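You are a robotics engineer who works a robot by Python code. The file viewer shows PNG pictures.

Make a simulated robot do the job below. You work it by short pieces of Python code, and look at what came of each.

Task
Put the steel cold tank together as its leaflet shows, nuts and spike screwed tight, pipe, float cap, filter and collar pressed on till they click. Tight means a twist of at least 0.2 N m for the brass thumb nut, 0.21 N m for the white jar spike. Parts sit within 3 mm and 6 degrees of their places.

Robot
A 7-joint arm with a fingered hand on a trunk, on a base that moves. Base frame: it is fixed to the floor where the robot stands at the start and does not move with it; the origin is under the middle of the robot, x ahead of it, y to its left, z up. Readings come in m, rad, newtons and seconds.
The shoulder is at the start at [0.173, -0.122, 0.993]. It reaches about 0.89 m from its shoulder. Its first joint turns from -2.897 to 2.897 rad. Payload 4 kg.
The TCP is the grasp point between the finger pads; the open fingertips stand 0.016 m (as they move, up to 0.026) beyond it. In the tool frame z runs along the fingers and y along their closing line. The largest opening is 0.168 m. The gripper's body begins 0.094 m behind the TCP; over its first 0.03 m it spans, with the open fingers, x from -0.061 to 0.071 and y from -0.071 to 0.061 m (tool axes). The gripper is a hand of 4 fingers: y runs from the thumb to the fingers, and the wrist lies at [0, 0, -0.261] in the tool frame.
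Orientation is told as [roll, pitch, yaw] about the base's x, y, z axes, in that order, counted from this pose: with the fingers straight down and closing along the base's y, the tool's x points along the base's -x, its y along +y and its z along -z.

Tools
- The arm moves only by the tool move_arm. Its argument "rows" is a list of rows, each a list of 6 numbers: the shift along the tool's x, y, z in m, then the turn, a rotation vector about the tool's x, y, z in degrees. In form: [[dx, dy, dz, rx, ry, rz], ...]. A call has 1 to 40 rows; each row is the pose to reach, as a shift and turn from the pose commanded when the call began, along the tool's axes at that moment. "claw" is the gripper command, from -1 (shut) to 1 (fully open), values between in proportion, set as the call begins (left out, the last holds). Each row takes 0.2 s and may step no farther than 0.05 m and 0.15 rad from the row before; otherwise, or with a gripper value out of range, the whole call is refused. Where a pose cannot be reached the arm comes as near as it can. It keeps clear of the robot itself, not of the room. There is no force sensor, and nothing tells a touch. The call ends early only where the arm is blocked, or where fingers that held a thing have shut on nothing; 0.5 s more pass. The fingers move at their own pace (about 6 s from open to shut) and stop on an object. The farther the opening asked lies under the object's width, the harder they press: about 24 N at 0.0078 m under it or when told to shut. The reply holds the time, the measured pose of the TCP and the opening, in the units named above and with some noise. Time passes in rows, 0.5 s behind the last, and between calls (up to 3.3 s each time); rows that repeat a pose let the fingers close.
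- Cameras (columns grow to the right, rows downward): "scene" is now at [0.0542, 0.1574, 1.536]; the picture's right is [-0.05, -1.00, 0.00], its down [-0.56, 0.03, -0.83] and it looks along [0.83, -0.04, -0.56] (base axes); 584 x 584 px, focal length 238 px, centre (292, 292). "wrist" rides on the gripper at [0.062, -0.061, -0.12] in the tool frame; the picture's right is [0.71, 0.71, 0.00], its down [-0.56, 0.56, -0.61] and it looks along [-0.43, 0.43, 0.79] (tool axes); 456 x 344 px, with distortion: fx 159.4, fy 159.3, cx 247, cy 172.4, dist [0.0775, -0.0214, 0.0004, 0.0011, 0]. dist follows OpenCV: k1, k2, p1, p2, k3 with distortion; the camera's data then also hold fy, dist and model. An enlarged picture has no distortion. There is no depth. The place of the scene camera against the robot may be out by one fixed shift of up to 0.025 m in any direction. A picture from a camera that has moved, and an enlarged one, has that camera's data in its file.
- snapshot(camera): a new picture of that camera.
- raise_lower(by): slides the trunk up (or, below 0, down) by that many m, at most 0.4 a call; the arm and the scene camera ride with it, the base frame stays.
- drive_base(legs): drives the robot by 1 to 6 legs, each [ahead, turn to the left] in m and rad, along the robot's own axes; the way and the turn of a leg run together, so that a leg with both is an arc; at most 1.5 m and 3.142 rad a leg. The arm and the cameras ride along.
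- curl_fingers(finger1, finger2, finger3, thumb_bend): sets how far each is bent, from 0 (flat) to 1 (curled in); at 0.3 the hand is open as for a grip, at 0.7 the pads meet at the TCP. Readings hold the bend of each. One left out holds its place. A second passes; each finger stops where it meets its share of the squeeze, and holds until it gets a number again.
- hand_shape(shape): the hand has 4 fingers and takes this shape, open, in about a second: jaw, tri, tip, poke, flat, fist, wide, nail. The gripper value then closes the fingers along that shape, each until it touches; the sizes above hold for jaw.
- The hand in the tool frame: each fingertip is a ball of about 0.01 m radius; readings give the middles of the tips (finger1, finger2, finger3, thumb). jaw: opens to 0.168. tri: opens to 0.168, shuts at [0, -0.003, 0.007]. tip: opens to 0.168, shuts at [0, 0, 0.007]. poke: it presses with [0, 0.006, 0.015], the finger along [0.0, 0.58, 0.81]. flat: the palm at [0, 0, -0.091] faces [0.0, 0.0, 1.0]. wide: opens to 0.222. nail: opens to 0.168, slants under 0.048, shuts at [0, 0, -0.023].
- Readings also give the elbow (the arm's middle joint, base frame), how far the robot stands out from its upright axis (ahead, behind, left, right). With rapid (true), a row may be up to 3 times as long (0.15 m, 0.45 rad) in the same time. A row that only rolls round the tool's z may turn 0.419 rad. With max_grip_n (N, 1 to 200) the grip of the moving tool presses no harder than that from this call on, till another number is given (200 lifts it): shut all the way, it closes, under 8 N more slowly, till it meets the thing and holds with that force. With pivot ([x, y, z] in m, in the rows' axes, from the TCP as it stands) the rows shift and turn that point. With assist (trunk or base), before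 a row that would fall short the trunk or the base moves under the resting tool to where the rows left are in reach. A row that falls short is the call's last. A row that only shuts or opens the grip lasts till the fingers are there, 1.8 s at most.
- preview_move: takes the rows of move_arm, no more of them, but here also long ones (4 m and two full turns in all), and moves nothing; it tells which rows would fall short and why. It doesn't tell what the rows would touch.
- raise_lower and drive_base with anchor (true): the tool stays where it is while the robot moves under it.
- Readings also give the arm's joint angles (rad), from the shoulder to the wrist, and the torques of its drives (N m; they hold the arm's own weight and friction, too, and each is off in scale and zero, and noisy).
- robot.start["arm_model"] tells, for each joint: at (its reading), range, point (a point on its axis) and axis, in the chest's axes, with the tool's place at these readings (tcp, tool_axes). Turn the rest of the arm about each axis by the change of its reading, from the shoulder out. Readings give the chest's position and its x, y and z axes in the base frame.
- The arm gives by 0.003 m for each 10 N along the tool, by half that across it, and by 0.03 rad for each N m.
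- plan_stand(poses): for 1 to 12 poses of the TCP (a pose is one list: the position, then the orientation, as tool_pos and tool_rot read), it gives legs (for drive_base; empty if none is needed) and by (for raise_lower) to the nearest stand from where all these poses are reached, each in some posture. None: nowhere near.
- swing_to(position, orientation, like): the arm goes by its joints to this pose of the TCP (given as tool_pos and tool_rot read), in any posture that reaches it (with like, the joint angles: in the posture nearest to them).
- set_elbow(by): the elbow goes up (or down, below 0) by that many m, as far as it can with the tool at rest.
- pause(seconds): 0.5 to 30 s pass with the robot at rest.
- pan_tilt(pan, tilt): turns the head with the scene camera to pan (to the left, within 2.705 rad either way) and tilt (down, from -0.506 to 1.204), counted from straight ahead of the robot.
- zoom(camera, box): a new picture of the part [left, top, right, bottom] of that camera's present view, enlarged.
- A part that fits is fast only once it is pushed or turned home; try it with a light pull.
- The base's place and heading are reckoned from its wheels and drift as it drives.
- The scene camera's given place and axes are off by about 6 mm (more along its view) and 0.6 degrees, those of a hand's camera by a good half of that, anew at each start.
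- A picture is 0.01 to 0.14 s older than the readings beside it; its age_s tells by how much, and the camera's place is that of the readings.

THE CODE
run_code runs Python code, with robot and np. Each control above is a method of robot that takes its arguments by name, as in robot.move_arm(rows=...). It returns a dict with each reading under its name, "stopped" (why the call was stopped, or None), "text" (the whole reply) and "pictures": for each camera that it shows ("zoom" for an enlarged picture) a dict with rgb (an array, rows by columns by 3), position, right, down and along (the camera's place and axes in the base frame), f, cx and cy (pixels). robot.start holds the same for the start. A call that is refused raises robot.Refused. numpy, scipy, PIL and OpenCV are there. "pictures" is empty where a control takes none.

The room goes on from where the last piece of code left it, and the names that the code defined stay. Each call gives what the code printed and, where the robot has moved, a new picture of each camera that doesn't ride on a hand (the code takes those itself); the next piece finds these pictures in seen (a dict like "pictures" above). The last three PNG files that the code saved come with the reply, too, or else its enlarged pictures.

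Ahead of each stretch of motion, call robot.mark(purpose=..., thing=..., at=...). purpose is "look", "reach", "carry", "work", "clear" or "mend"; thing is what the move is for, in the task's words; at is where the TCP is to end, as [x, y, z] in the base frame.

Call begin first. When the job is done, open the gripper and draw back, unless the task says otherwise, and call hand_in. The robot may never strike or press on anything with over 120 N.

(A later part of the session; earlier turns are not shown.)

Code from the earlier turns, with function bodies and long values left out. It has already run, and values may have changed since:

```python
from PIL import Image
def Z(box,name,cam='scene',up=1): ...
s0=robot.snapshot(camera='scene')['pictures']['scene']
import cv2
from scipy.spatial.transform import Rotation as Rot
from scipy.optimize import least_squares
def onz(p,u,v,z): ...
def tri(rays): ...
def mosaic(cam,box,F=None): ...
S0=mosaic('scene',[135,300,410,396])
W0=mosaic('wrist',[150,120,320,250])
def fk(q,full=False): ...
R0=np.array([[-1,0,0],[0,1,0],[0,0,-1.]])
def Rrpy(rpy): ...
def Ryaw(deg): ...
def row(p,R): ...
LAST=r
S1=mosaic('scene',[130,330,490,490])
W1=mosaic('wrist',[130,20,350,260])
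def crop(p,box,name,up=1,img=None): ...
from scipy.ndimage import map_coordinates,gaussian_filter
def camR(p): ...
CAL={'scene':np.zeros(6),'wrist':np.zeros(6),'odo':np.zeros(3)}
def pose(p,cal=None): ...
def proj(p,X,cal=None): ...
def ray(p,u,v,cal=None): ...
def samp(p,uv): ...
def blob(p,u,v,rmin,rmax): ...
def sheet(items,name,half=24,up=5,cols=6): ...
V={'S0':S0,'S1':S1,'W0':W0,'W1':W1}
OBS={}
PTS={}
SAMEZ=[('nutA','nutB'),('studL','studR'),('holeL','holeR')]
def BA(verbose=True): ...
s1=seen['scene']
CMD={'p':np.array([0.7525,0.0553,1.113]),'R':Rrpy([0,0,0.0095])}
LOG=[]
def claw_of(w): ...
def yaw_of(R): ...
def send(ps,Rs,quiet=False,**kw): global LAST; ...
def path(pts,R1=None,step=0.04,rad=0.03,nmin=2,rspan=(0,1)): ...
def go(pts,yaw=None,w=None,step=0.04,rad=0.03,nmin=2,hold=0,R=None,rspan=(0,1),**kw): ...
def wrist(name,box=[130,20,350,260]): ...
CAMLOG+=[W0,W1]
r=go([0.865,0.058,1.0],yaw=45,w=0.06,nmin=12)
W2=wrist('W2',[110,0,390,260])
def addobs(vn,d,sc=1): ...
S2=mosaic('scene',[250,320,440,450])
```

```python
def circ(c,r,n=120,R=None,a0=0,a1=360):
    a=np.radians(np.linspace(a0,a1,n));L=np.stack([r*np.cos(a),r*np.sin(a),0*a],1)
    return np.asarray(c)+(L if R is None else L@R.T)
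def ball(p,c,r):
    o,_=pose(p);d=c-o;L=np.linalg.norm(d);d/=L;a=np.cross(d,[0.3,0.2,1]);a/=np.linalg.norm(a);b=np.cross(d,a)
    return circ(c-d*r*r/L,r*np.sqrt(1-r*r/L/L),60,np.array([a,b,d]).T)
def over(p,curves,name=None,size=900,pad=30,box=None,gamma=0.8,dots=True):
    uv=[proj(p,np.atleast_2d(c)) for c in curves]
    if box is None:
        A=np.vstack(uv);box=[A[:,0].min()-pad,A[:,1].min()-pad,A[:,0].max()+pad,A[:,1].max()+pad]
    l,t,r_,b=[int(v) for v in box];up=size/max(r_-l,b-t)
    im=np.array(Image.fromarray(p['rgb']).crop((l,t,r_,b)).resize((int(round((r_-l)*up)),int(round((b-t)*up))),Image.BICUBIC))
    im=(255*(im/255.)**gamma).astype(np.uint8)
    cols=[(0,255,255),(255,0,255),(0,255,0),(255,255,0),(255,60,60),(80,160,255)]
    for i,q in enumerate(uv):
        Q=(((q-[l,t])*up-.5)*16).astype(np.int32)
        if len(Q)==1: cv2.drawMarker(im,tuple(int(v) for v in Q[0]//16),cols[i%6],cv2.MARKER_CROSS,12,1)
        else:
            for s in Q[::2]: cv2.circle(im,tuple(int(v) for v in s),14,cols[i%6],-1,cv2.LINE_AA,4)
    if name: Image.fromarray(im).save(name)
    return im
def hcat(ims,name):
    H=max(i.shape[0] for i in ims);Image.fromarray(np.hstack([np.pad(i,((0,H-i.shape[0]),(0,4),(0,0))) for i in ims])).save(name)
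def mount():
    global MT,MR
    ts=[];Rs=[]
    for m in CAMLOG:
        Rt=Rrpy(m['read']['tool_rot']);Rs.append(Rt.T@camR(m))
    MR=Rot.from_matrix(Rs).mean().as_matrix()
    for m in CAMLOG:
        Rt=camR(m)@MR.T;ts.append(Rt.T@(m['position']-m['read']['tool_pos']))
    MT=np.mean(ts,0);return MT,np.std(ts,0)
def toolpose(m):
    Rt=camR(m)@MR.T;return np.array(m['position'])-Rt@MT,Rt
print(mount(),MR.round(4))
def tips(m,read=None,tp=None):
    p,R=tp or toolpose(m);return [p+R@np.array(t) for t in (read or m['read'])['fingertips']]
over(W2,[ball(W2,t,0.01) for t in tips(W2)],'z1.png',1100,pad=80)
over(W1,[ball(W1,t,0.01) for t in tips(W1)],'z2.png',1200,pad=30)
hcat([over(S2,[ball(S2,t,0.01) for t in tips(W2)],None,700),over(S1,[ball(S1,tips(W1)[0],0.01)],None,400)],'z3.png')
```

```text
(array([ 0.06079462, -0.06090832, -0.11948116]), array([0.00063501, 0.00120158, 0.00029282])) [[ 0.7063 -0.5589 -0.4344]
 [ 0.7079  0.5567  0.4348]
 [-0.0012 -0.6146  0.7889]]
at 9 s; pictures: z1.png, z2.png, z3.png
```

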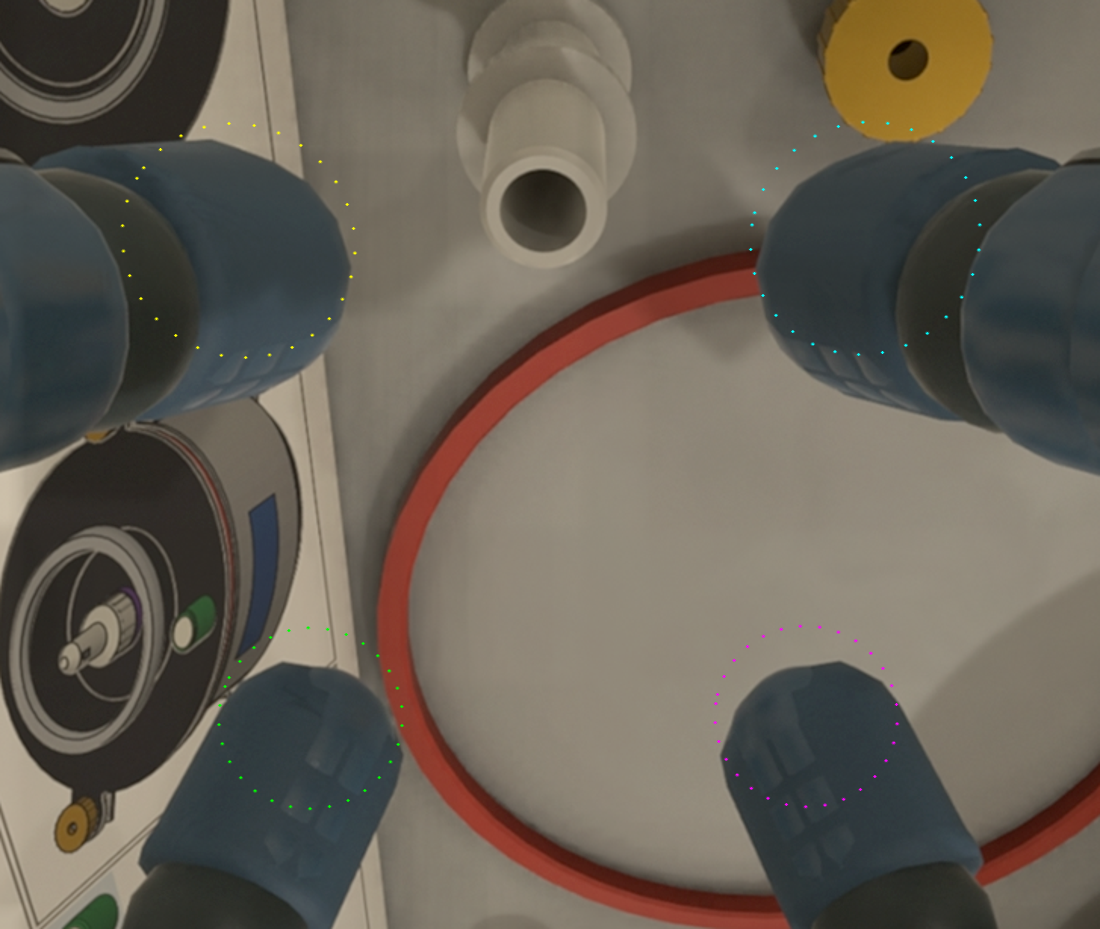

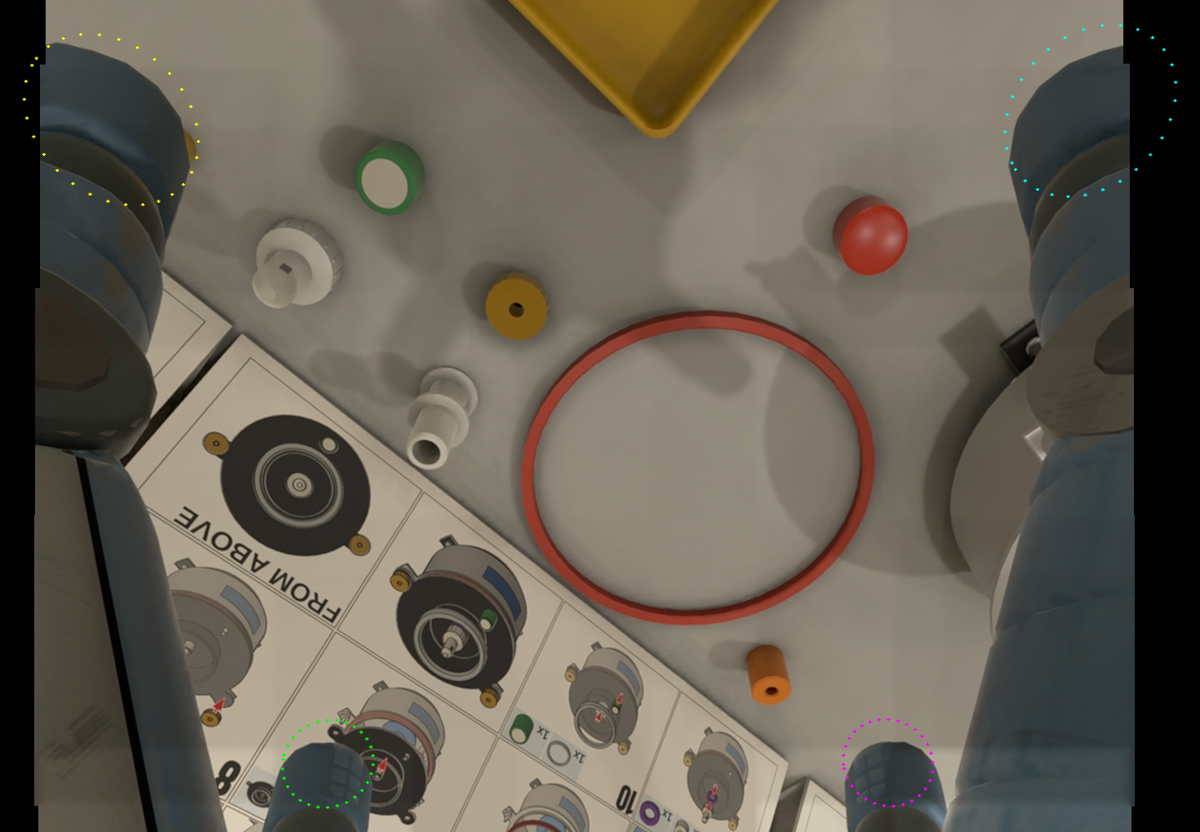

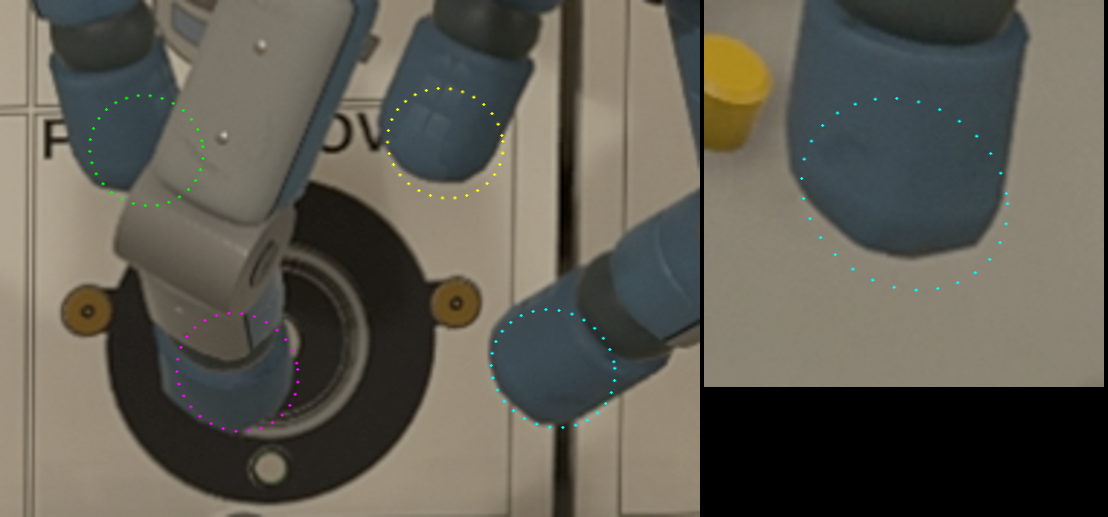

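```python
ZOFF=-0.0025
EXTRA=[]
def BA(verbose=True):
    names=sorted({k for _,k in OBS if sum(1 for _,kk in OBS if kk==k)>1})
    X0=[tri([ray(V[vn],*uv) for (vn,kk),uv in OBS.items() if kk==k])[0] for k in names]
    x0=np.r_[CAL['scene'],CAL['wrist'],CAL['odo'],np.ravel(X0)]
    byv={vn:[(k,uv) for (v_,k),uv in OBS.items() if v_==vn and k in names] for vn in V}
    byv={k:v for k,v in byv.items() if v}
    def f(x):
        cal={'scene':x[:6],'wrist':x[6:12],'odo':x[12:15]};P=dict(zip(names,x[15:].reshape(-1,3)));res=[]
        for vn,l in byv.items():
            res.append(((proj(V[vn],np.array([P[k] for k,_ in l]),cal)-np.array([uv for _,uv in l]))/(0.4 if V[vn]['cam']=='scene' else 0.6)).ravel())
        res+= [x[:3]/0.015,x[3:6]/0.008,x[6:9]/0.003,x[9:12]/0.005,x[12:14]/0.01,x[14:15]/0.02,[(0.6144*x[7]-0.789*x[8]-ZOFF)/0.0002]]
        res.append(np.array([(P[a][2]-P[b][2])/0.0001 for a,b in SAMEZ]))
        res.append([(np.linalg.norm(P['studL']-P['studR'])-np.linalg.norm(P['holeL']-P['holeR']))/0.0002])
        return np.concatenate(res)
    s=least_squares(f,x0,x_scale=0.001,loss='soft_l1',f_scale=2)
    sd=np.sqrt(np.diag(np.linalg.inv(s.jac.T@s.jac)))
    CAL.update(scene=s.x[:6],wrist=s.x[6:12],odo=s.x[12:15]);PTS.update(dict(zip(names,s.x[15:].reshape(-1,3))))
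    print('cal',(s.x[:15]*1000).round(1),'\nsd ',(sd[:15]*1000).round(1))
    if verbose:
        for i,k in enumerate(names):
            if not k.startswith('_'): print(k,PTS[k].round(4),(sd[15+3*i:18+3*i]*1000).round(1),{vn:round(float(np.linalg.norm(proj(V[vn],PTS[k])-uv)),1) for (vn,kk),uv in OBS.items() if kk==k})
BA()
def edges(p,C,search=4):
    uv=proj(p,C);T=np.gradient(uv,axis=0);T/=np.linalg.norm(T,axis=1)[:,None];N=T[:,::-1]*[1,-1]
    s=np.arange(-search-1,search+1.01,0.25)
    I=sum(samp(p,uv[:,None]+N[:,None]*s[None,:,None]+T[:,None]*k) for k in(-1,0,1))/3
    g=np.linalg.norm(np.gradient(gaussian_filter(I,(0,2,0)),axis=1),axis=-1)[:,4:-4];s=s[4:-4]
    j=g.argmax(1);ok=(j>0)&(j<len(s)-1)&(g.max(1)>0.25)
    return (uv+N*s[j][:,None])[ok]
def onzs(p,uv,z):
    o,R=pose(p);uv=np.atleast_2d(uv);d=np.c_[(uv[:,0]-p['cx'])/p['f'],(uv[:,1]-p['cy'])/p['f'],np.ones(len(uv))]@R.T
    return o+d*((z-o[2])/d[:,2])[:,None]
def arc(p,c,r,which,n=90):
    if which=='all': return circ(c,r,n)
    if isinstance(which,tuple): return circ(c,r,n,None,*which)
    o,_=pose(p);a=np.degrees(np.arctan2(o[1]-c[1],o[0]-c[0]))+(0 if which=='near' else 180)
    return circ(c,r,n,None,a-85,a+85)
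def fitc(views,c,r,free='xyzr',which='all',search=(5,3,2),lab=''):
    x=np.r_[c,r].astype(float);idx=['xyzr'.index(k) for k in free]
    wh=which if isinstance(which,list) else [which]*len(views)
    for sr in search:
        E=[edges(p,arc(p,x[:3],x[3],w),sr) for p,w in zip(views,wh)]
        def f(y):
            x[idx]=y
            return np.concatenate([np.linalg.norm(onzs(p,e,x[2])[:,:2]-x[:2],axis=1)-x[3] for p,e in zip(views,E) if len(e)])*1000
        s=least_squares(f,x[idx].copy(),loss='cauchy',f_scale=0.15,x_scale=0.001);res=f(s.x)
    print(lab,(x*1000).round(2),'mad %.2f'%np.median(np.abs(res)),[len(e) for e in E])
    return x.copy()
P=PTS['pipe']
T=PTS['stub']
cs=[circ(P,0.006,60),circ(P-[0,0,0.001],0.009,60),circ(P-[0,0,0.028],0.0135,60),circ(P-[0,0,0.06],0.0135,60)]
hcat([over(v,cs,None,600,pad=12) for v in(S0,S1,W1)],'z1.png')
cs=[circ([T[0],T[1],0.955],0.085,240),circ([T[0],T[1],0.95],0.097,240),circ([T[0],T[1],0.868],0.085,240)]
hcat([over(v,cs,None,750,pad=12) for v in(S0,S1)],'z2.png')
```

```text
cal [16.7 -1.1 10.1 -3.6  2.5 -3.5  2.2  0.8  3.8  1.4  1.8  1.2 -0.7 -2.5  2.4] 
sd  [2.2 2.1 2.6 1.8 3.5 2.7 1.2 0.8 0.7 1.5 3.1 3.6 1.4 1.5 0.7]
baf [0.5772 0.2179 0.8677] [1.1 1.1 1.3] {'S0': 0.4, 'S1': 0.2}
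cap [ 0.8634 -0.0854  0.8644] [1.3 1.1 1.3] {'S0': 0.3, 'S1': 0.2, 'W0': 0.2}
filt [ 0.8073 -0.0165  0.8732] [0.9 0.8 1.2] {'S0': 0.1, 'S1': 0.2, 'W0': 0.5, 'W1': 0.1, 'W2': 0.2}
flo [0.8683 0.3086 0.8799] [0.7 0.8 1. ] {'S0': 0.2, 'S1': 0.1, 'W1': 0.1, 'W2': 0.1}
grey [ 0.6551 -0.1847  0.8897] [1.8 1.6 1.3] {'S0': 0.4, 'W0': 0.5}
holeL [0.7561 0.683  0.8559] [2.2 2.4 1.7] {'S0': 0.4, 'S1': 0.5}
holeR [0.7549 0.4711 0.8559] [1.5 1.5 1.7] {'S0': 0.1, 'S1': 0.3}
lidc [0.7363 0.5777 0.8721] [1.9 2.  1.8] {'S0': 0.2, 'S1': 0.1}
nutA [0.8103 0.0546 0.8651] [0.7 0.6 1.2] {'S0': 0.2, 'S1': 0.2, 'W0': 0.4, 'W1': 0.3, 'W2': 0.4}
nutB [ 0.7179 -0.1152  0.8651] [1.4 1.3 1.2] {'S0': 0.2, 'S1': 0.2, 'W0': 0.6}
pipe [0.8691 0.0603 0.9133] [0.7 0.6 1. ] {'S0': 0.5, 'S1': 0.6, 'W0': 0.4, 'W1': 0.9, 'W2': 0.1}
rod [0.6528 0.3762 0.9414] [1.2 1.2 1.3] {'S0': 0.1, 'S1': 0.1}
stub [0.6521 0.3192 0.8853] [1.1 1.1 1.4] {'S0': 0.4, 'S1': 0.3}
studL [0.674  0.4252 0.9783] [1.4 1.3 1.1] {'S0': 0.7, 'S1': 0.3}
studR [0.6729 0.2132 0.9783] [0.9 0.7 1.1] {'S0': 0.6, 'S1': 0.5}
vent [0.663  0.5777 0.8658] [1.9 2.  1.8] {'S0': 0.0, 'S1': 0.0}
wash [ 0.7874 -0.1345  0.8551] [1.4 1.3 1.3] {'S0': 0.3, 'S1': 0.3, 'W0': 0.9}
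at 9 s; pictures: z1.png, z2.png
```

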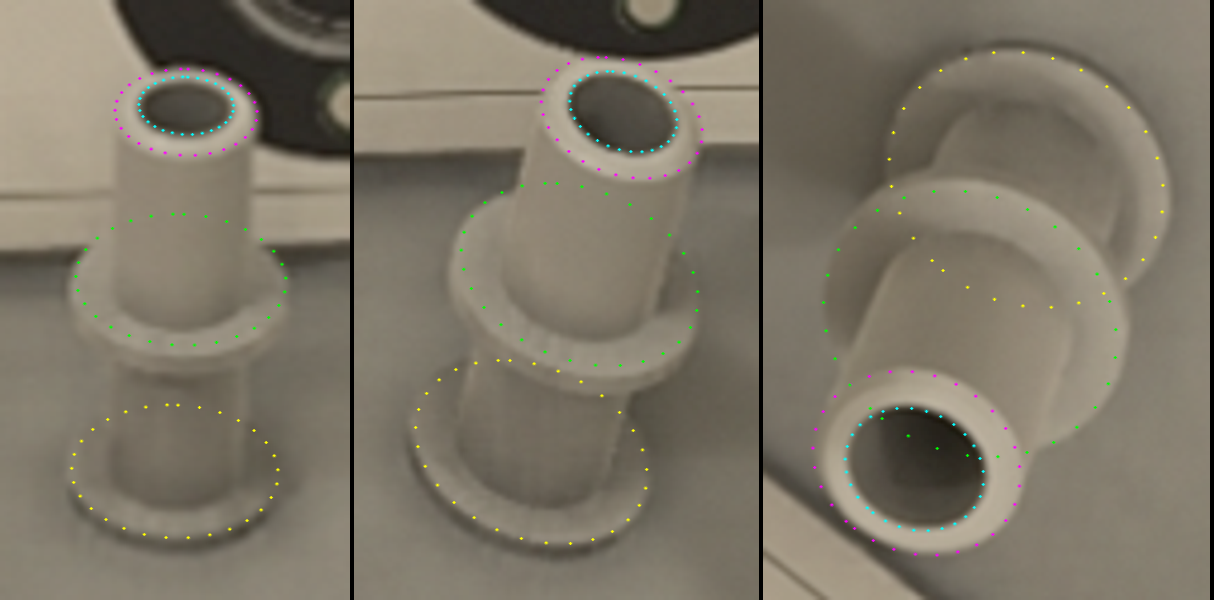

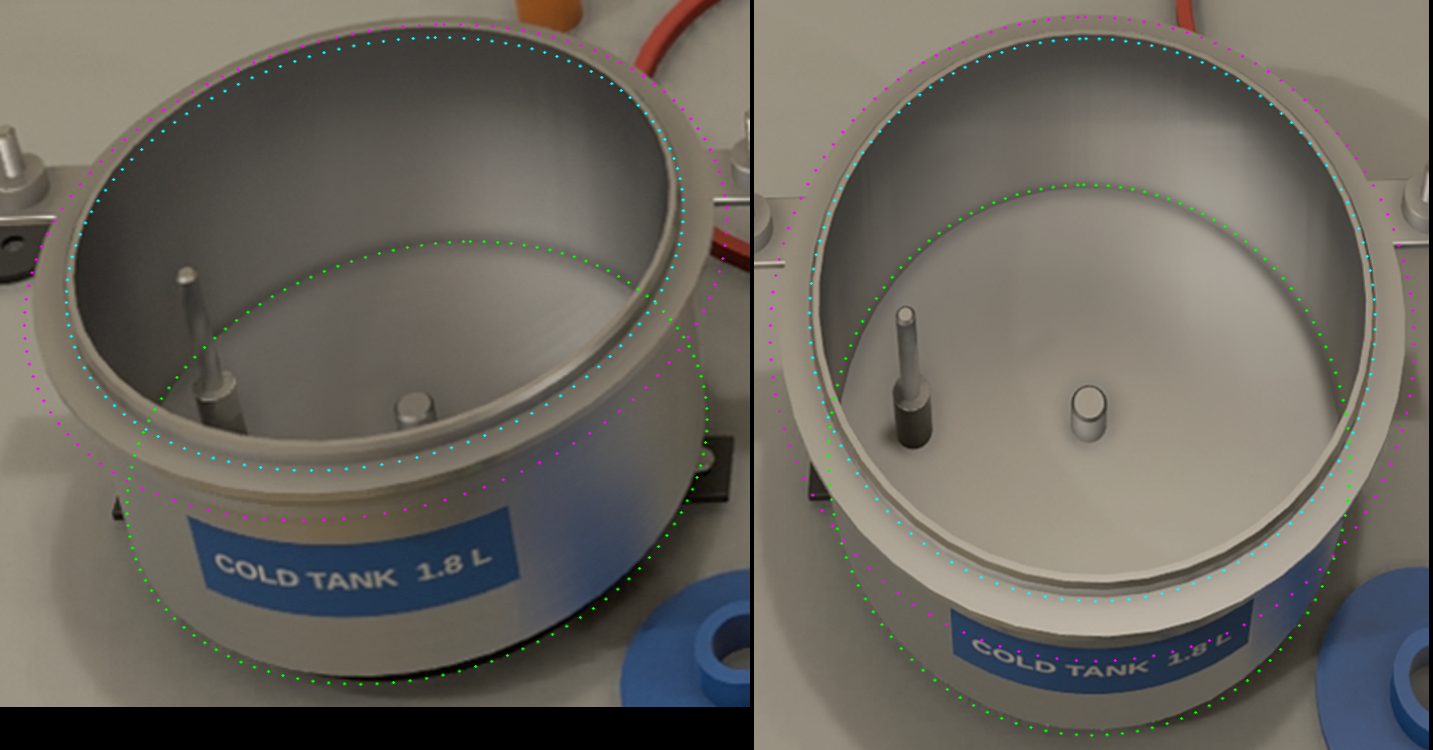

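```python
rim=fitc([S0,S1],[T[0],T[1],0.963],0.0812,lab='rim in')
fl=fitc([S0,S1],[T[0],T[1],0.957],0.093,which='near',lab='flange')
robot.mark(purpose='reach',thing='pipe',at=[0.869,0.060,0.903])
print(toolpose(W2)[0]-CMD['p'])
r=go([[0.8693,0.0595,0.95],[0.8693,0.0595,0.9035]],w=0.036,step=0.025)
W3=wrist('W3',[110,0,390,260])
tp=toolpose(W3);print(tp[0],yaw_of(tp[1]))
crop(W3,[0,0,W3['rgb'].shape[1],W3['rgb'].shape[0]],'z1.png',0.7)
```

```text
rim in [652.17 319.21 962.17  81.62] mad 0.01 [85, 90]
flange [652.2  319.18 956.32  93.77] mad 0.08 [88, 90]
[ 0.00113923  0.00102994 -0.00060037]
t 10.4 cmd [0.8693 0.0595 0.9035] pos [0.8696, 0.0594, 0.9019] rot [0.001, 0.0, 0.786] gap 0.0349 q [0.822, -0.759, 0.503, 1.628, 0.0, 1.012, -2.407]
[0.86900101 0.0593943  0.90367386] [-0.00442532  0.03798302 45.04604268]
at 10 s; pictures: scene, z1.png
```

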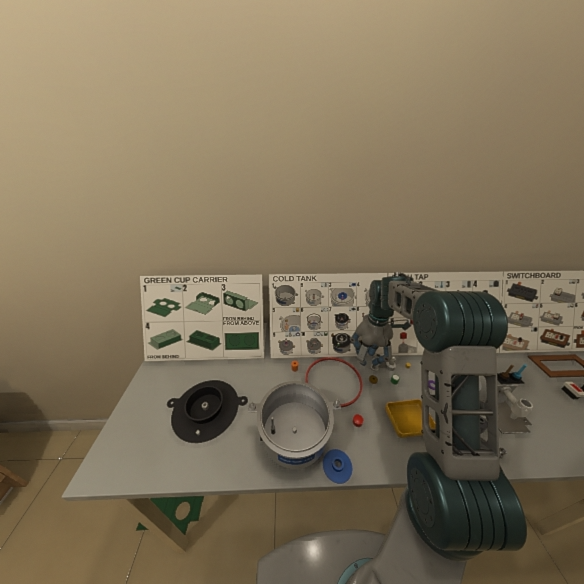

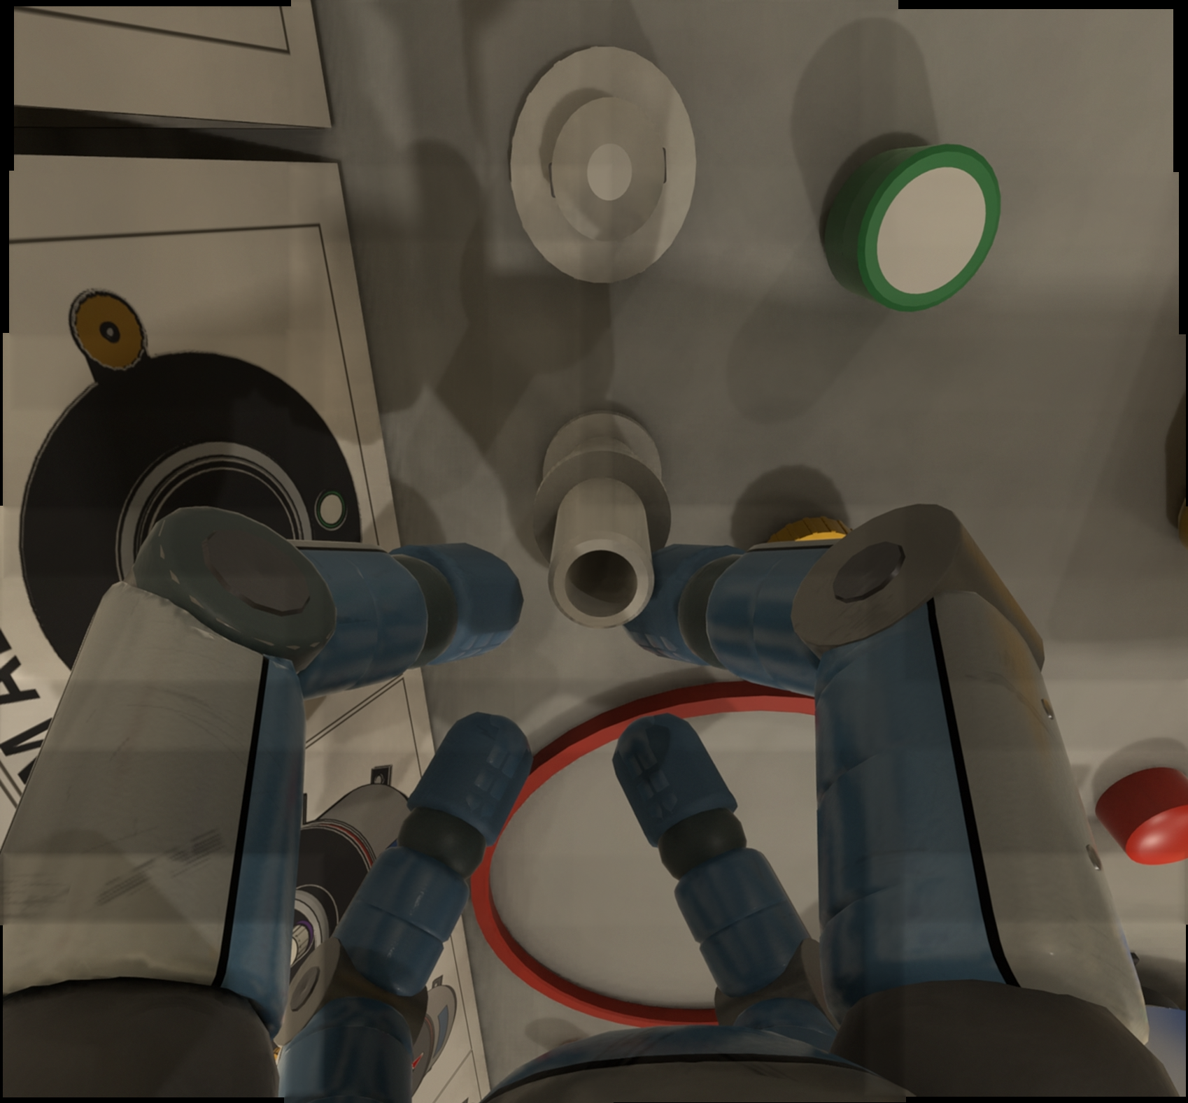

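```python
S3=mosaic('scene',[300,310,440,420]);V['S3']=S3
P=PTS['pipe']
cs=[circ(P,0.006,60),circ(P-[0,0,0.028],0.0135,60),circ(P-[0,0,0.06],0.0135,60),circ(PTS['filt'],0.009,60),circ(PTS['nutA'],0.012,60)]
over(W3,cs+[ball(W3,t,0.01) for t in tips(W3)],'z1.png',1000,pad=150)
over(S3,cs+[ball(S3,t,0.01) for t in tips(W3)],'z2.png',1000,pad=80)
print(LAST['text'],S3['position'],S3['right'],W3['position'])
```

```text
time: 10.4
tool_pos: [0.8696, 0.0594, 0.9019]
tool_rot: [0.001, 0.0, 0.786]
finger_gap: 0.0349
shape: jaw
bend: [0.62, 0.62, 0.62, 0.62]
fingertips: [[0.0273, 0.0001, 0.0062], [-0.0011, 0.0274, 0.0056], [-0.0272, -0.0003, 0.0077], [0.0002, -0.0277, 0.0072]]
joint angles: [0.822, -0.759, 0.503, 1.628, 0.0, 1.012, -2.407]
joint torques: [0.54, -0.12, -12.95, -6.22, -0.07, -0.18, -0.01]
elbow: [0.6055, 0.0742, 1.2839]
joints allow a turn about the tool's z of: [5.76, -0.524]
trunk travel left (down, up): [-0.557, 0.033]
robot x, y, heading: [0.2725, 0.2018, 0.011]
stands out: [0.653, 0.262, 0.267, 0.267]
chest position: [0.2778, 0.2002, 1.073]
chest axes: [[0.9999, 0.0102, 0.0], [-0.0102, 0.9999, 0.0], [0.0, 0.0, 1.0]]
head pan, tilt: [-0.049, 0.59] [0.3288 0.3588 1.536 ] [-0.0383 -0.9993  0.    ] [ 0.8692 -0.0266  1.0232]
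at 10 s; pictures: z1.png, z2.png
```

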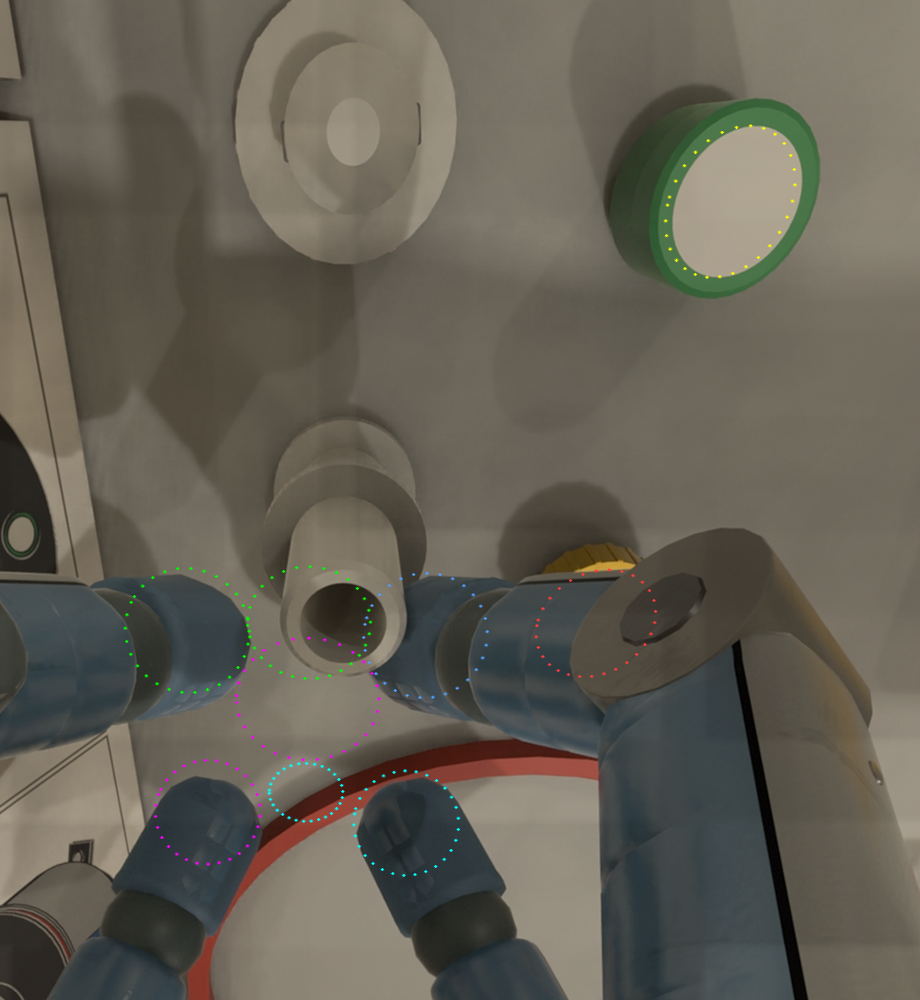

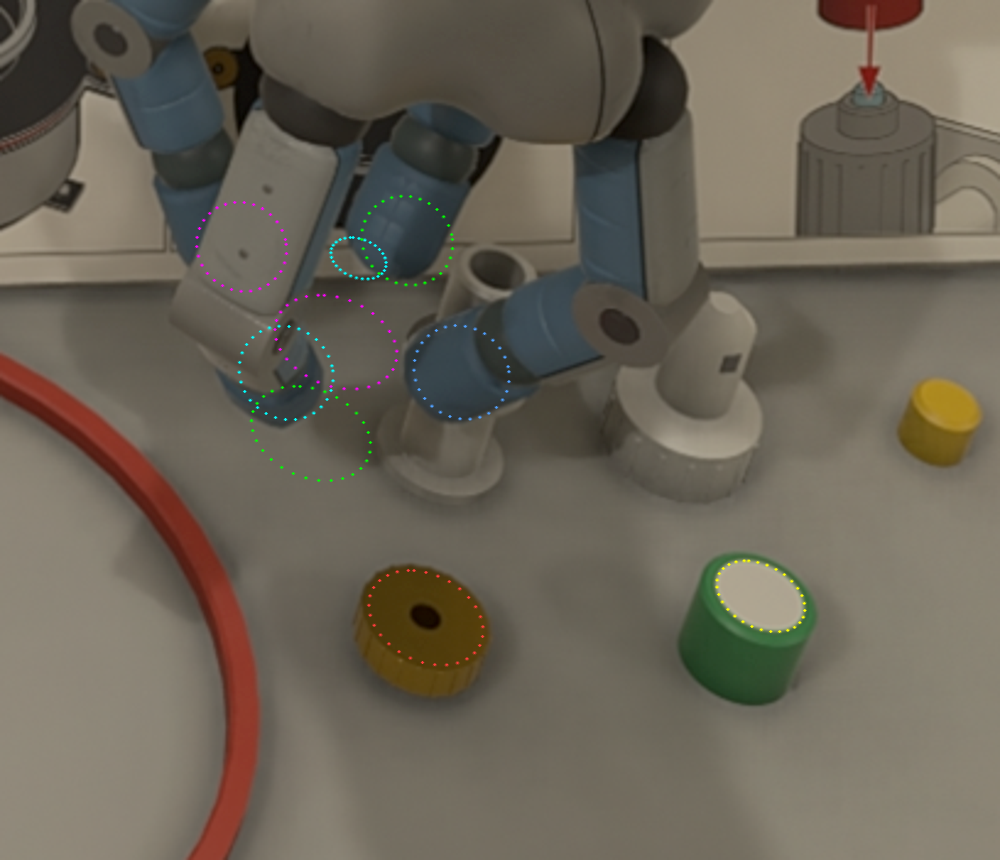

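```python
W4=wrist('W4',[110,0,390,260])
a=blob(W3,601/.7,582/.7,38,60);a4=blob(W4,601/.7,582/.7,38,60);print(a,a4,W4['position'])
Pn=onzs(W4,a4,0.9133)[0];b=blob(S3,*proj(S3,Pn),5,13)
print(Pn,tri([ray(W4,*a4),ray(S3,*b)]))
addobs('W3',dict(filt=(931,230,55,110),spike=(609,172,24,48)),0.7)
OBS[('W3','pipe2')]=a;OBS[('S3','pipe2')]=b
BA()
Pn=PTS['pipe2']
print([np.linalg.norm((t-Pn)[:2]).round(4) for t in tips(W4)],np.round(tips(W4),4))
cs=[circ(Pn,0.006,60),circ(Pn-[0,0,0.029],0.014,60),circ(Pn-[0,0,0.06],0.014,60)]
hcat([over(v,cs,None,600,pad=40) for v in(S3,W4)],'z1.png')
```

```text
[859.03155518 834.44628906] [859.04968262 834.44769287] [ 0.8692 -0.0266  1.0232]
[0.8635726  0.02986613 0.9133    ] (array([0.86400958, 0.03020898, 0.91355956]), [np.float64(0.0006061815164196974), np.float64(0.0006061815164199347)])
cal [17.5 -2.6 16.8 -5.9  3.3 -0.9  1.2  3.   5.5  3.2  5.6  6.5  1.8 -0.4  2.9] 
sd  [2.4 1.6 1.6 1.6 3.9 2.9 1.1 0.6 0.4 0.7 2.9 3.8 1.2 1.5 0.7]
baf [0.5797 0.2186 0.8704] [0.8 1.2 1.1] {'S0': 0.5, 'S1': 0.3}
cap [ 0.8625 -0.0824  0.866 ] [1.4 0.8 0.9] {'S0': 0.2, 'S1': 0.4, 'W0': 0.5}
filt [ 0.8071 -0.0141  0.8751] [1.  0.5 0.7] {'S0': 0.4, 'S1': 0.4, 'W0': 0.3, 'W1': 0.2, 'W2': 1.1, 'W3': 0.9}
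flo [0.8684 0.308  0.8818] [0.6 0.6 0.7] {'S0': 0.2, 'S1': 0.3, 'W1': 1.3, 'W2': 0.8}
grey [ 0.6566 -0.1805  0.8911] [1.9 1.1 1. ] {'S0': 0.4, 'W0': 0.7}
holeL [0.7581 0.6794 0.8587] [2.4 1.6 1.5] {'S0': 0.5, 'S1': 0.5}
holeR [0.7563 0.4692 0.8587] [1.6 1.  1.5] {'S0': 0.2, 'S1': 0.3}
lidc [0.7383 0.5749 0.8747] [2.  1.4 1.6] {'S0': 0.2, 'S1': 0.1}
nutA [0.8103 0.0565 0.8671] [0.7 0.4 0.7] {'S0': 0.2, 'S1': 0.4, 'W0': 0.3, 'W1': 0.4, 'W2': 0.8}
nutB [ 0.7183 -0.1117  0.8671] [1.5 0.9 0.8] {'S0': 0.2, 'S1': 0.2, 'W0': 0.8}
pipe [0.869  0.062  0.9147] [0.7 0.5 0.7] {'S0': 0.5, 'S1': 0.2, 'W0': 0.8, 'W1': 0.9, 'W2': 0.8}
pipe2 [0.8641 0.0319 0.9146] [0.8 0.5 0.6] {'W3': 0.3, 'S3': 0.7}
rod [0.6552 0.3752 0.9434] [1.1 1.  1.2] {'S0': 0.2, 'S1': 0.1}
spike [ 0.8637 -0.0219  0.911 ] [1.  0.6 5.1] {'W2': 0.3, 'W3': 0.2}
stub [0.6542 0.3188 0.8877] [0.9 0.9 1.2] {'S0': 0.5, 'S1': 0.3}
studL [0.6766 0.4238 0.9797] [1.3 1.  0.9] {'S0': 0.6, 'S1': 0.3}
studR [0.6748 0.2135 0.9797] [0.7 0.8 0.9] {'S0': 0.6, 'S1': 0.5}
vent [0.6657 0.5751 0.8687] [2.  1.5 1.6] {'S0': 0.0, 'S1': 0.0}
wash [ 0.787  -0.1308  0.857 ] [1.6 0.8 0.9] {'S0': 0.4, 'S1': 0.3, 'W0': 1.2}
[np.float64(0.0166), np.float64(0.0495), np.float64(0.0525), np.float64(0.0255)] [[0.8496 0.0401 0.8975]
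 [0.8504 0.0795 0.8981]
 [0.8884 0.0784 0.896 ]
 [0.8885 0.0397 0.8965]]
at 10 s; pictures: z1.png
```

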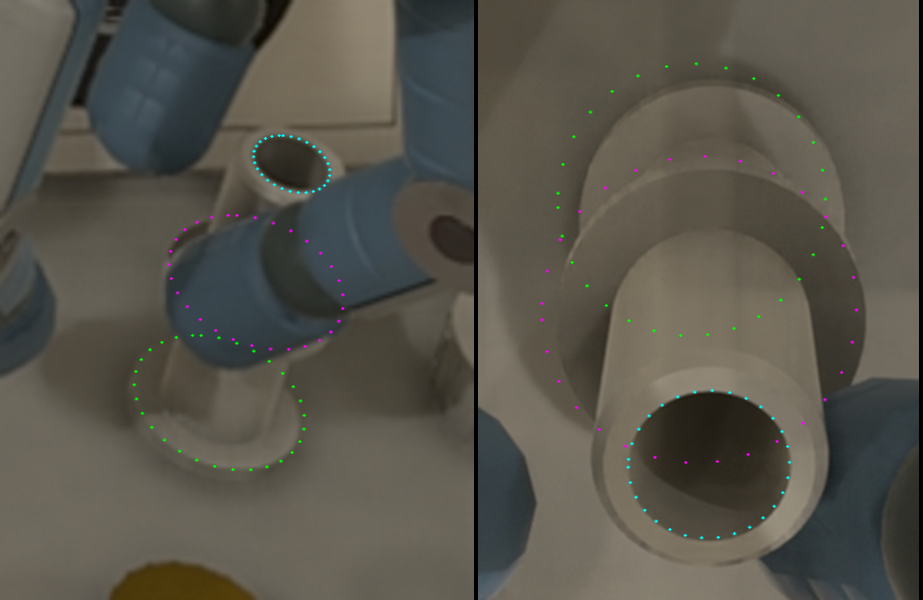

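```python
for k in [('W3','pipe2'),('S3','pipe2')]: OBS.pop(k)
robot.mark(purpose='mend',thing='pipe',at=[0.862,0.034,0.94])
pts=[[0.868,0.0603,0.9037],[0.8655,0.0618,0.9045],[0.8645,0.0625,0.912],[0.864,0.0625,0.926],[0.8635,0.060,0.937],[0.863,0.050,0.941],[0.862,0.039,0.941],[0.862,0.034,0.939],[0.862,0.034,0.939]]
r=send([np.array(p) for p in pts],[CMD['R']]*len(pts))
W5=wrist('W5',[110,0,390,260]);S5=mosaic('scene',[300,310,440,420]);V['S5']=S5
tp=toolpose(W5);print(tp[0],yaw_of(tp[1]))
Pn=np.array([0.862,0.034,0.914])
cs=[circ(Pn,0.006,60),circ(Pn-[0,0,0.029],0.014,60),circ(Pn-[0,0,0.06],0.014,60)]
hcat([over(v,cs,None,600,pad=70) for v in(S5,W5)],'z1.png')
```

```text
t 12.3 cmd [0.862 0.034 0.939] pos [0.861, 0.0345, 0.9383] rot [0.001, 0.0, 0.786] gap 0.0351 q [0.841, -0.726, 0.438, 1.593, -0.002, 1.11, -2.461]
[0.86215439 0.03584253 0.93895269] [ 0.01958057 -0.10632597 45.06180404]
at 12 s; pictures: scene, z1.png
```

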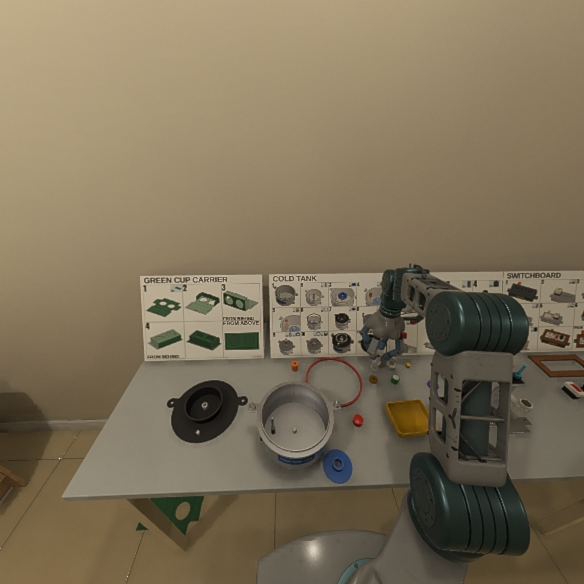

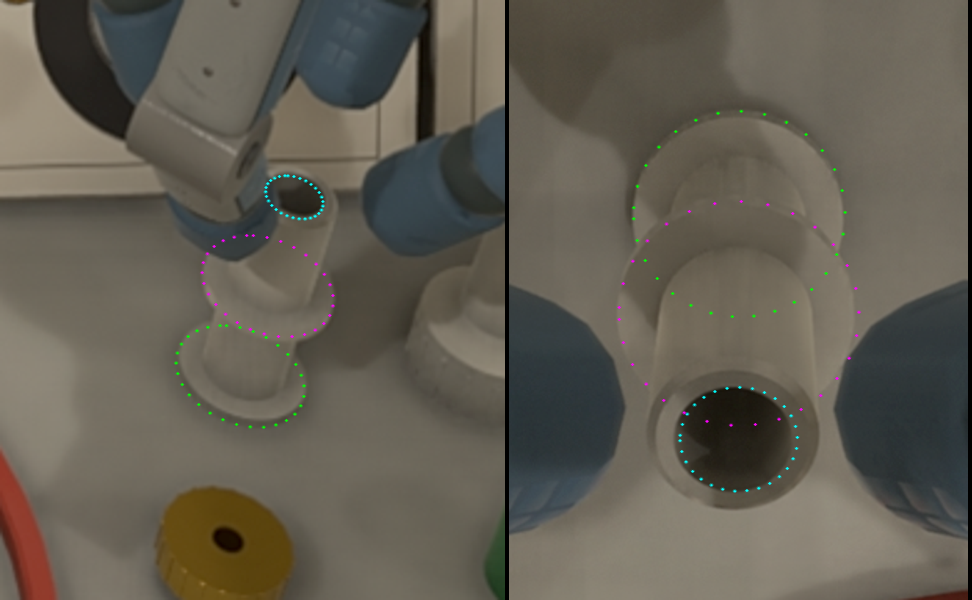

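```python
import io,contextlib
RAD=dict(filt=0.009,nutA=0.003,nutB=0.003,pipe=0.006,pipe2=0.006,spike=0.003,stub=0.0048)
def cobs(vn,k,c=None,r=None,search=(6,3,2),which='all',show=True):
    p=V[vn];c=np.array(PTS[k] if c is None else c,float)
    if (vn,k) in OBS: c=onzs(p,OBS[(vn,k)],c[2])[0]
    with contextlib.redirect_stdout(io.StringIO()) as f: x=fitc([p],c,r or RAD[k],'xyr',which,search,lab=f'{vn} {k}')
    if show: print(f.getvalue().strip())
    OBS[(vn,k)]=proj(p,x[:3]);return x
PTS['pipe2']=np.array([0.8623,0.034,0.914])
for vn,ks in {'W1':['filt','pipe','nutA'],'W2':['filt','pipe','nutA','spike'],'W3':['filt','spike'],'W5':['filt','spike','pipe2'],'S5':['pipe2','filt','nutA'],'S1':['pipe','filt'],'S0':['pipe','filt'],'W0':['pipe','filt']}.items():
    for k in ks: cobs(vn,k,search=(6,3,2) if vn in('W5',) else (2,2))
BA()
print(mount())
crop(W5,[0,0,W5['rgb'].shape[1],W5['rgb'].shape[0]],'z1.png',0.6)
```

```text
W1 filt [807.25 -14.02 875.09   8.93] mad 0.00 [90]
W1 pipe [868.66  61.82 914.72   5.94] mad 0.00 [90]
W1 nutA [810.37  56.36 867.1    3.18] mad 0.01 [90]
W2 filt [807.15 -13.74 875.09   8.96] mad 0.00 [90]
W2 pipe [869.03  62.21 914.72   6.01] mad 0.00 [90]
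W2 nutA [810.31  56.69 867.1    3.25] mad 0.00 [90]
W2 spike [863.69 -21.86 911.03   2.87] mad 0.00 [90]
W3 filt [807.04 -13.82 875.09   8.9 ] mad 0.02 [90]
Traceback (most recent call last):
  File "code22", line 11, in <module>
    for k in ks: cobs(vn,k,search=(6,3,2) if vn in('W5',) else (2,2))
                 ~~~~^^^^^^^^^^^^^^^^^^^^^^^^^^^^^^^^^^^^^^^^^^^^^^^^
  File "code22", line 6, in cobs
    with contextlib.redirect_stdout(io.StringIO()) as f: x=fitc([p],c,r or RAD[k],'xyr',which,search,lab=f'{vn} {k}')
                                                           ~~~~^^^^^^^^^^^^^^^^^^^^^^^^^^^^^^^^^^^^^^^^^^^^^^^^^^^^^^
  File "code17", line 48, in fitc
    s=least_squares(f,x[idx].copy(),loss='cauchy',f_scale=0.15,x_scale=0.001);res=f(s.x)
  File "code17", line 47, in f
    return np.concatenate([np.linalg.norm(onzs(p,e,x[2])[:,:2]-x[:2],axis=1)-x[3] for p,e in zip(views,E) if len(e)])*1000
           ~~~~~~~~~~~~~~^^^^^^^^^^^^^^^^^^^^^^^^^^^^^^^^^^^^^^^^^^^^^^^^^^^^^^^^^^^^^^^^^^^^^^^^^^^^^^^^^^^^^^^^^^^^
ValueError: need at least one array to concatenate
at 12 s; pictures: none, as the robot has not moved
```

```python
RAD['spike']=0.00285;RAD['nutA']=RAD['nutB']=0.0032
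for vn,ks in {'W3':['spike'],'W5':['filt','spike','pipe2'],'S5':['pipe2','filt','nutA'],'S1':['pipe','filt'],'S0':['pipe','filt'],'W0':['pipe','filt']}.items():
    for k in ks:
        try: cobs(vn,k,search=(7,3,2) if vn in('W5','W3') else (2,2))
        except Exception as e: print(vn,k,e)
BA()
print(mount())
crop(W5,[0,0,W5['rgb'].shape[1],W5['rgb'].shape[0]],'z1.png',0.6)
```

```text
W3 spike [863.67 -21.79 911.03   2.75] mad 0.00 [90]
W5 filt [807.17 -13.4  875.09   8.91] mad 0.00 [90]
W5 spike [863.2  -22.79 911.03   2.78] mad 0.00 [82]
W5 pipe2 [862.6   34.02 914.     6.03] mad 0.00 [90]
S5 pipe2 [862.79  33.37 914.     5.97] mad 0.00 [86]
S5 filt [807.06 -13.89 875.09   8.9 ] mad 0.00 [90]
S5 nutA [810.16  56.31 867.1    3.12] mad 0.00 [90]
S1 pipe [868.28  62.08 914.72   5.93] mad 0.00 [90]
S1 filt [807.04 -13.93 875.09   8.91] mad 0.00 [90]
S0 pipe [867.99  62.07 914.72   5.78] mad 0.01 [68]
S0 filt [807.09 -13.84 875.09   8.91] mad 0.01 [90]
W0 pipe [868.27  61.56 914.72   5.76] mad 0.00 [90]
W0 filt [807.36 -13.95 875.09   8.9 ] mad 0.00 [90]
cal [16.3 -2.5 18.2 -5.4  5.6  0.3  2.2  3.2  5.6  2.7  3.5  8.3  1.8  0.8  2.9] 
sd  [1.7 1.6 1.4 1.5 2.5 2.  0.7 0.4 0.4 0.7 1.8 2.5 0.8 1.1 0.7]
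baf [0.5803 0.2192 0.8711] [0.7 0.8 1.1] {'S0': 0.5, 'S1': 0.3}
cap [ 0.8617 -0.0818  0.867 ] [0.9 0.6 0.8] {'S0': 0.1, 'S1': 0.4, 'W0': 0.6}
filt [ 0.8065 -0.0134  0.8762] [0.6 0.4 0.5] {'S0': 0.1, 'S1': 0.1, 'W0': 0.2, 'W1': 0.3, 'W2': 0.3, 'W3': 1.0, 'W5': 1.5, 'S5': 0.2}
flo [0.8684 0.3076 0.8828] [0.5 0.5 0.7] {'S0': 0.2, 'S1': 0.2, 'W1': 1.4, 'W2': 1.5}
grey [ 0.6558 -0.1792  0.8921] [1.2 0.9 0.8] {'S0': 0.3, 'W0': 0.5}
holeL [0.7595 0.6784 0.8594] [1.7 1.4 1.5] {'S0': 0.5, 'S1': 0.5}
holeR [0.7572 0.4688 0.8594] [1.2 0.9 1.5] {'S0': 0.2, 'S1': 0.3}
lidc [0.7395 0.5743 0.8754] [1.5 1.2 1.6] {'S0': 0.2, 'S1': 0.1}
nutA [0.8098 0.0567 0.8681] [0.4 0.3 0.6] {'S0': 0.1, 'S1': 0.1, 'W0': 0.3, 'W1': 0.1, 'W2': 0.2, 'S5': 0.1}
nutB [ 0.7178 -0.1107  0.8681] [0.9 0.7 0.6] {'S0': 0.2, 'S1': 0.2, 'W0': 0.6}
pipe [0.8683 0.0622 0.9152] [0.4 0.3 0.6] {'S0': 0.2, 'S1': 0.3, 'W0': 0.2, 'W1': 0.2, 'W2': 0.4}
pipe2 [0.8619 0.0337 0.9151] [0.5 0.4 0.5] {'W5': 0.3, 'S5': 0.5}
rod [0.656  0.3752 0.944 ] [0.9 0.8 1.2] {'S0': 0.2, 'S1': 0.1}
spike [ 0.8624 -0.0216  0.9048] [0.6 0.5 0.5] {'W2': 1.6, 'W3': 0.2, 'W5': 0.4}
stub [0.6549 0.319  0.8884] [0.8 0.7 1.2] {'S0': 0.5, 'S1': 0.4}
studL [0.6774 0.4236 0.9803] [1.  0.8 0.9] {'S0': 0.6, 'S1': 0.3}
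studR [0.6752 0.2139 0.9803] [0.7 0.6 0.9] {'S0': 0.6, 'S1': 0.5}
vent [0.667  0.5746 0.8693] [1.4 1.2 1.6] {'S0': 0.0, 'S1': 0.0}
wash [ 0.7863 -0.13    0.858 ] [1.  0.7 0.8] {'S0': 0.4, 'S1': 0.3, 'W0': 1.3}
(array([ 0.06064463, -0.06069908, -0.1202037 ]), array([0.00087194, 0.00087036, 0.00081986]))
at 12 s; pictures: z1.png
```

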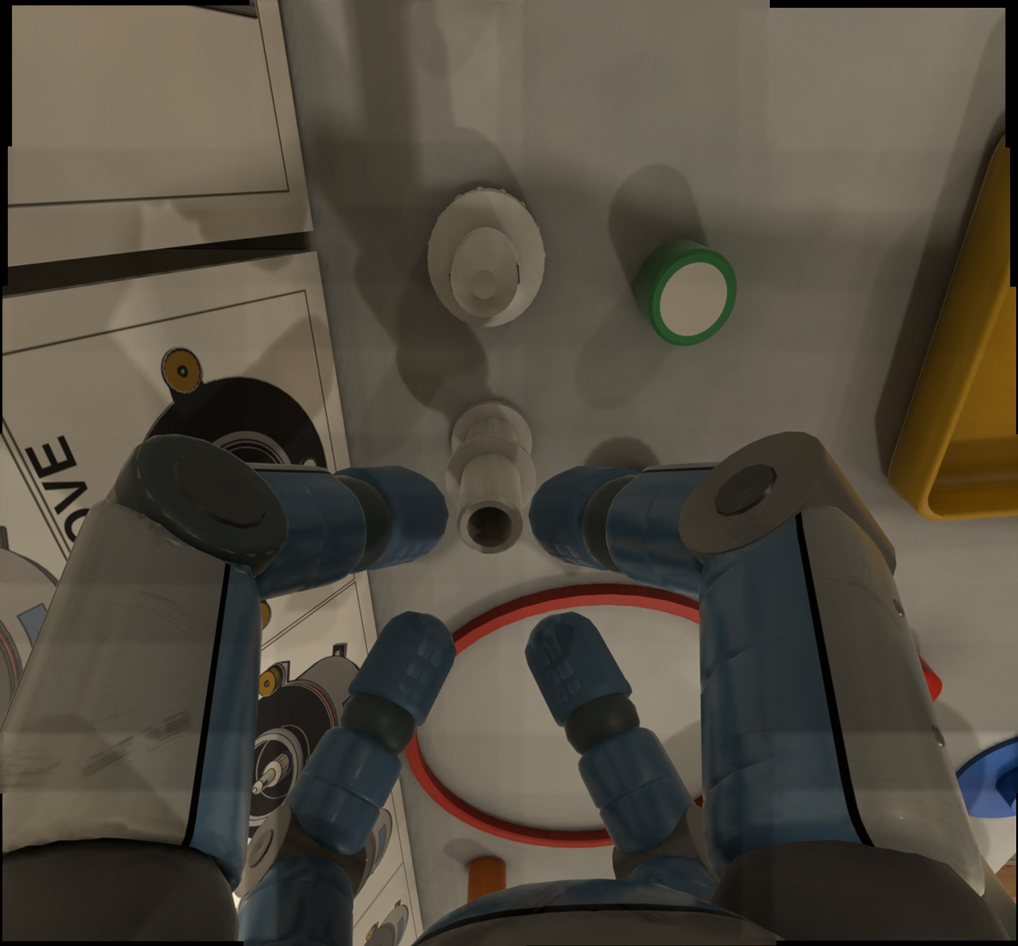

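```python
robot.mark(purpose='reach',thing='pipe',at=[0.862,0.0335,0.905])
r=go([0.8622,0.0332,0.905],step=0.012,w=0.03)
W6=wrist('W6',[110,0,390,260]);S6=mosaic('scene',[300,310,440,420]);V['S6']=S6
tp=toolpose(W6);print(tp[0],yaw_of(tp[1]))
for k in ['filt','spike','pipe2']: cobs('W6',k,search=(8,3,2))
Pn=PTS['pipe2']
cs=[circ(Pn,0.006,60),circ(Pn-[0,0,0.029],0.014,60),circ(Pn-[0,0,0.06],0.014,60)]
hcat([over(v,cs+[ball(v,t,0.01) for t in tips(W6)],None,600,pad=40) for v in(S6,W6)],'z1.png')
```

```text
t 13.9 cmd [0.8622 0.0332 0.905 ] pos [0.8621, 0.0325, 0.9051] rot [0.001, 0.0, 0.786] gap 0.0295 q [0.85, -0.731, 0.494, 1.635, 0.0, 1.014, -2.464]
[0.86375653 0.03262169 0.90333857] [ 0.02980336  0.0845115  45.02364191]
W6 filt [806.76 -13.55 876.15   9.53] mad 0.10 [29]
W6 spike [863.84 -22.37 904.76   2.87] mad 0.03 [83]
W6 pipe2 [862.26  33.26 915.1    6.69] mad 0.10 [42]
at 14 s; pictures: scene, z1.png
```

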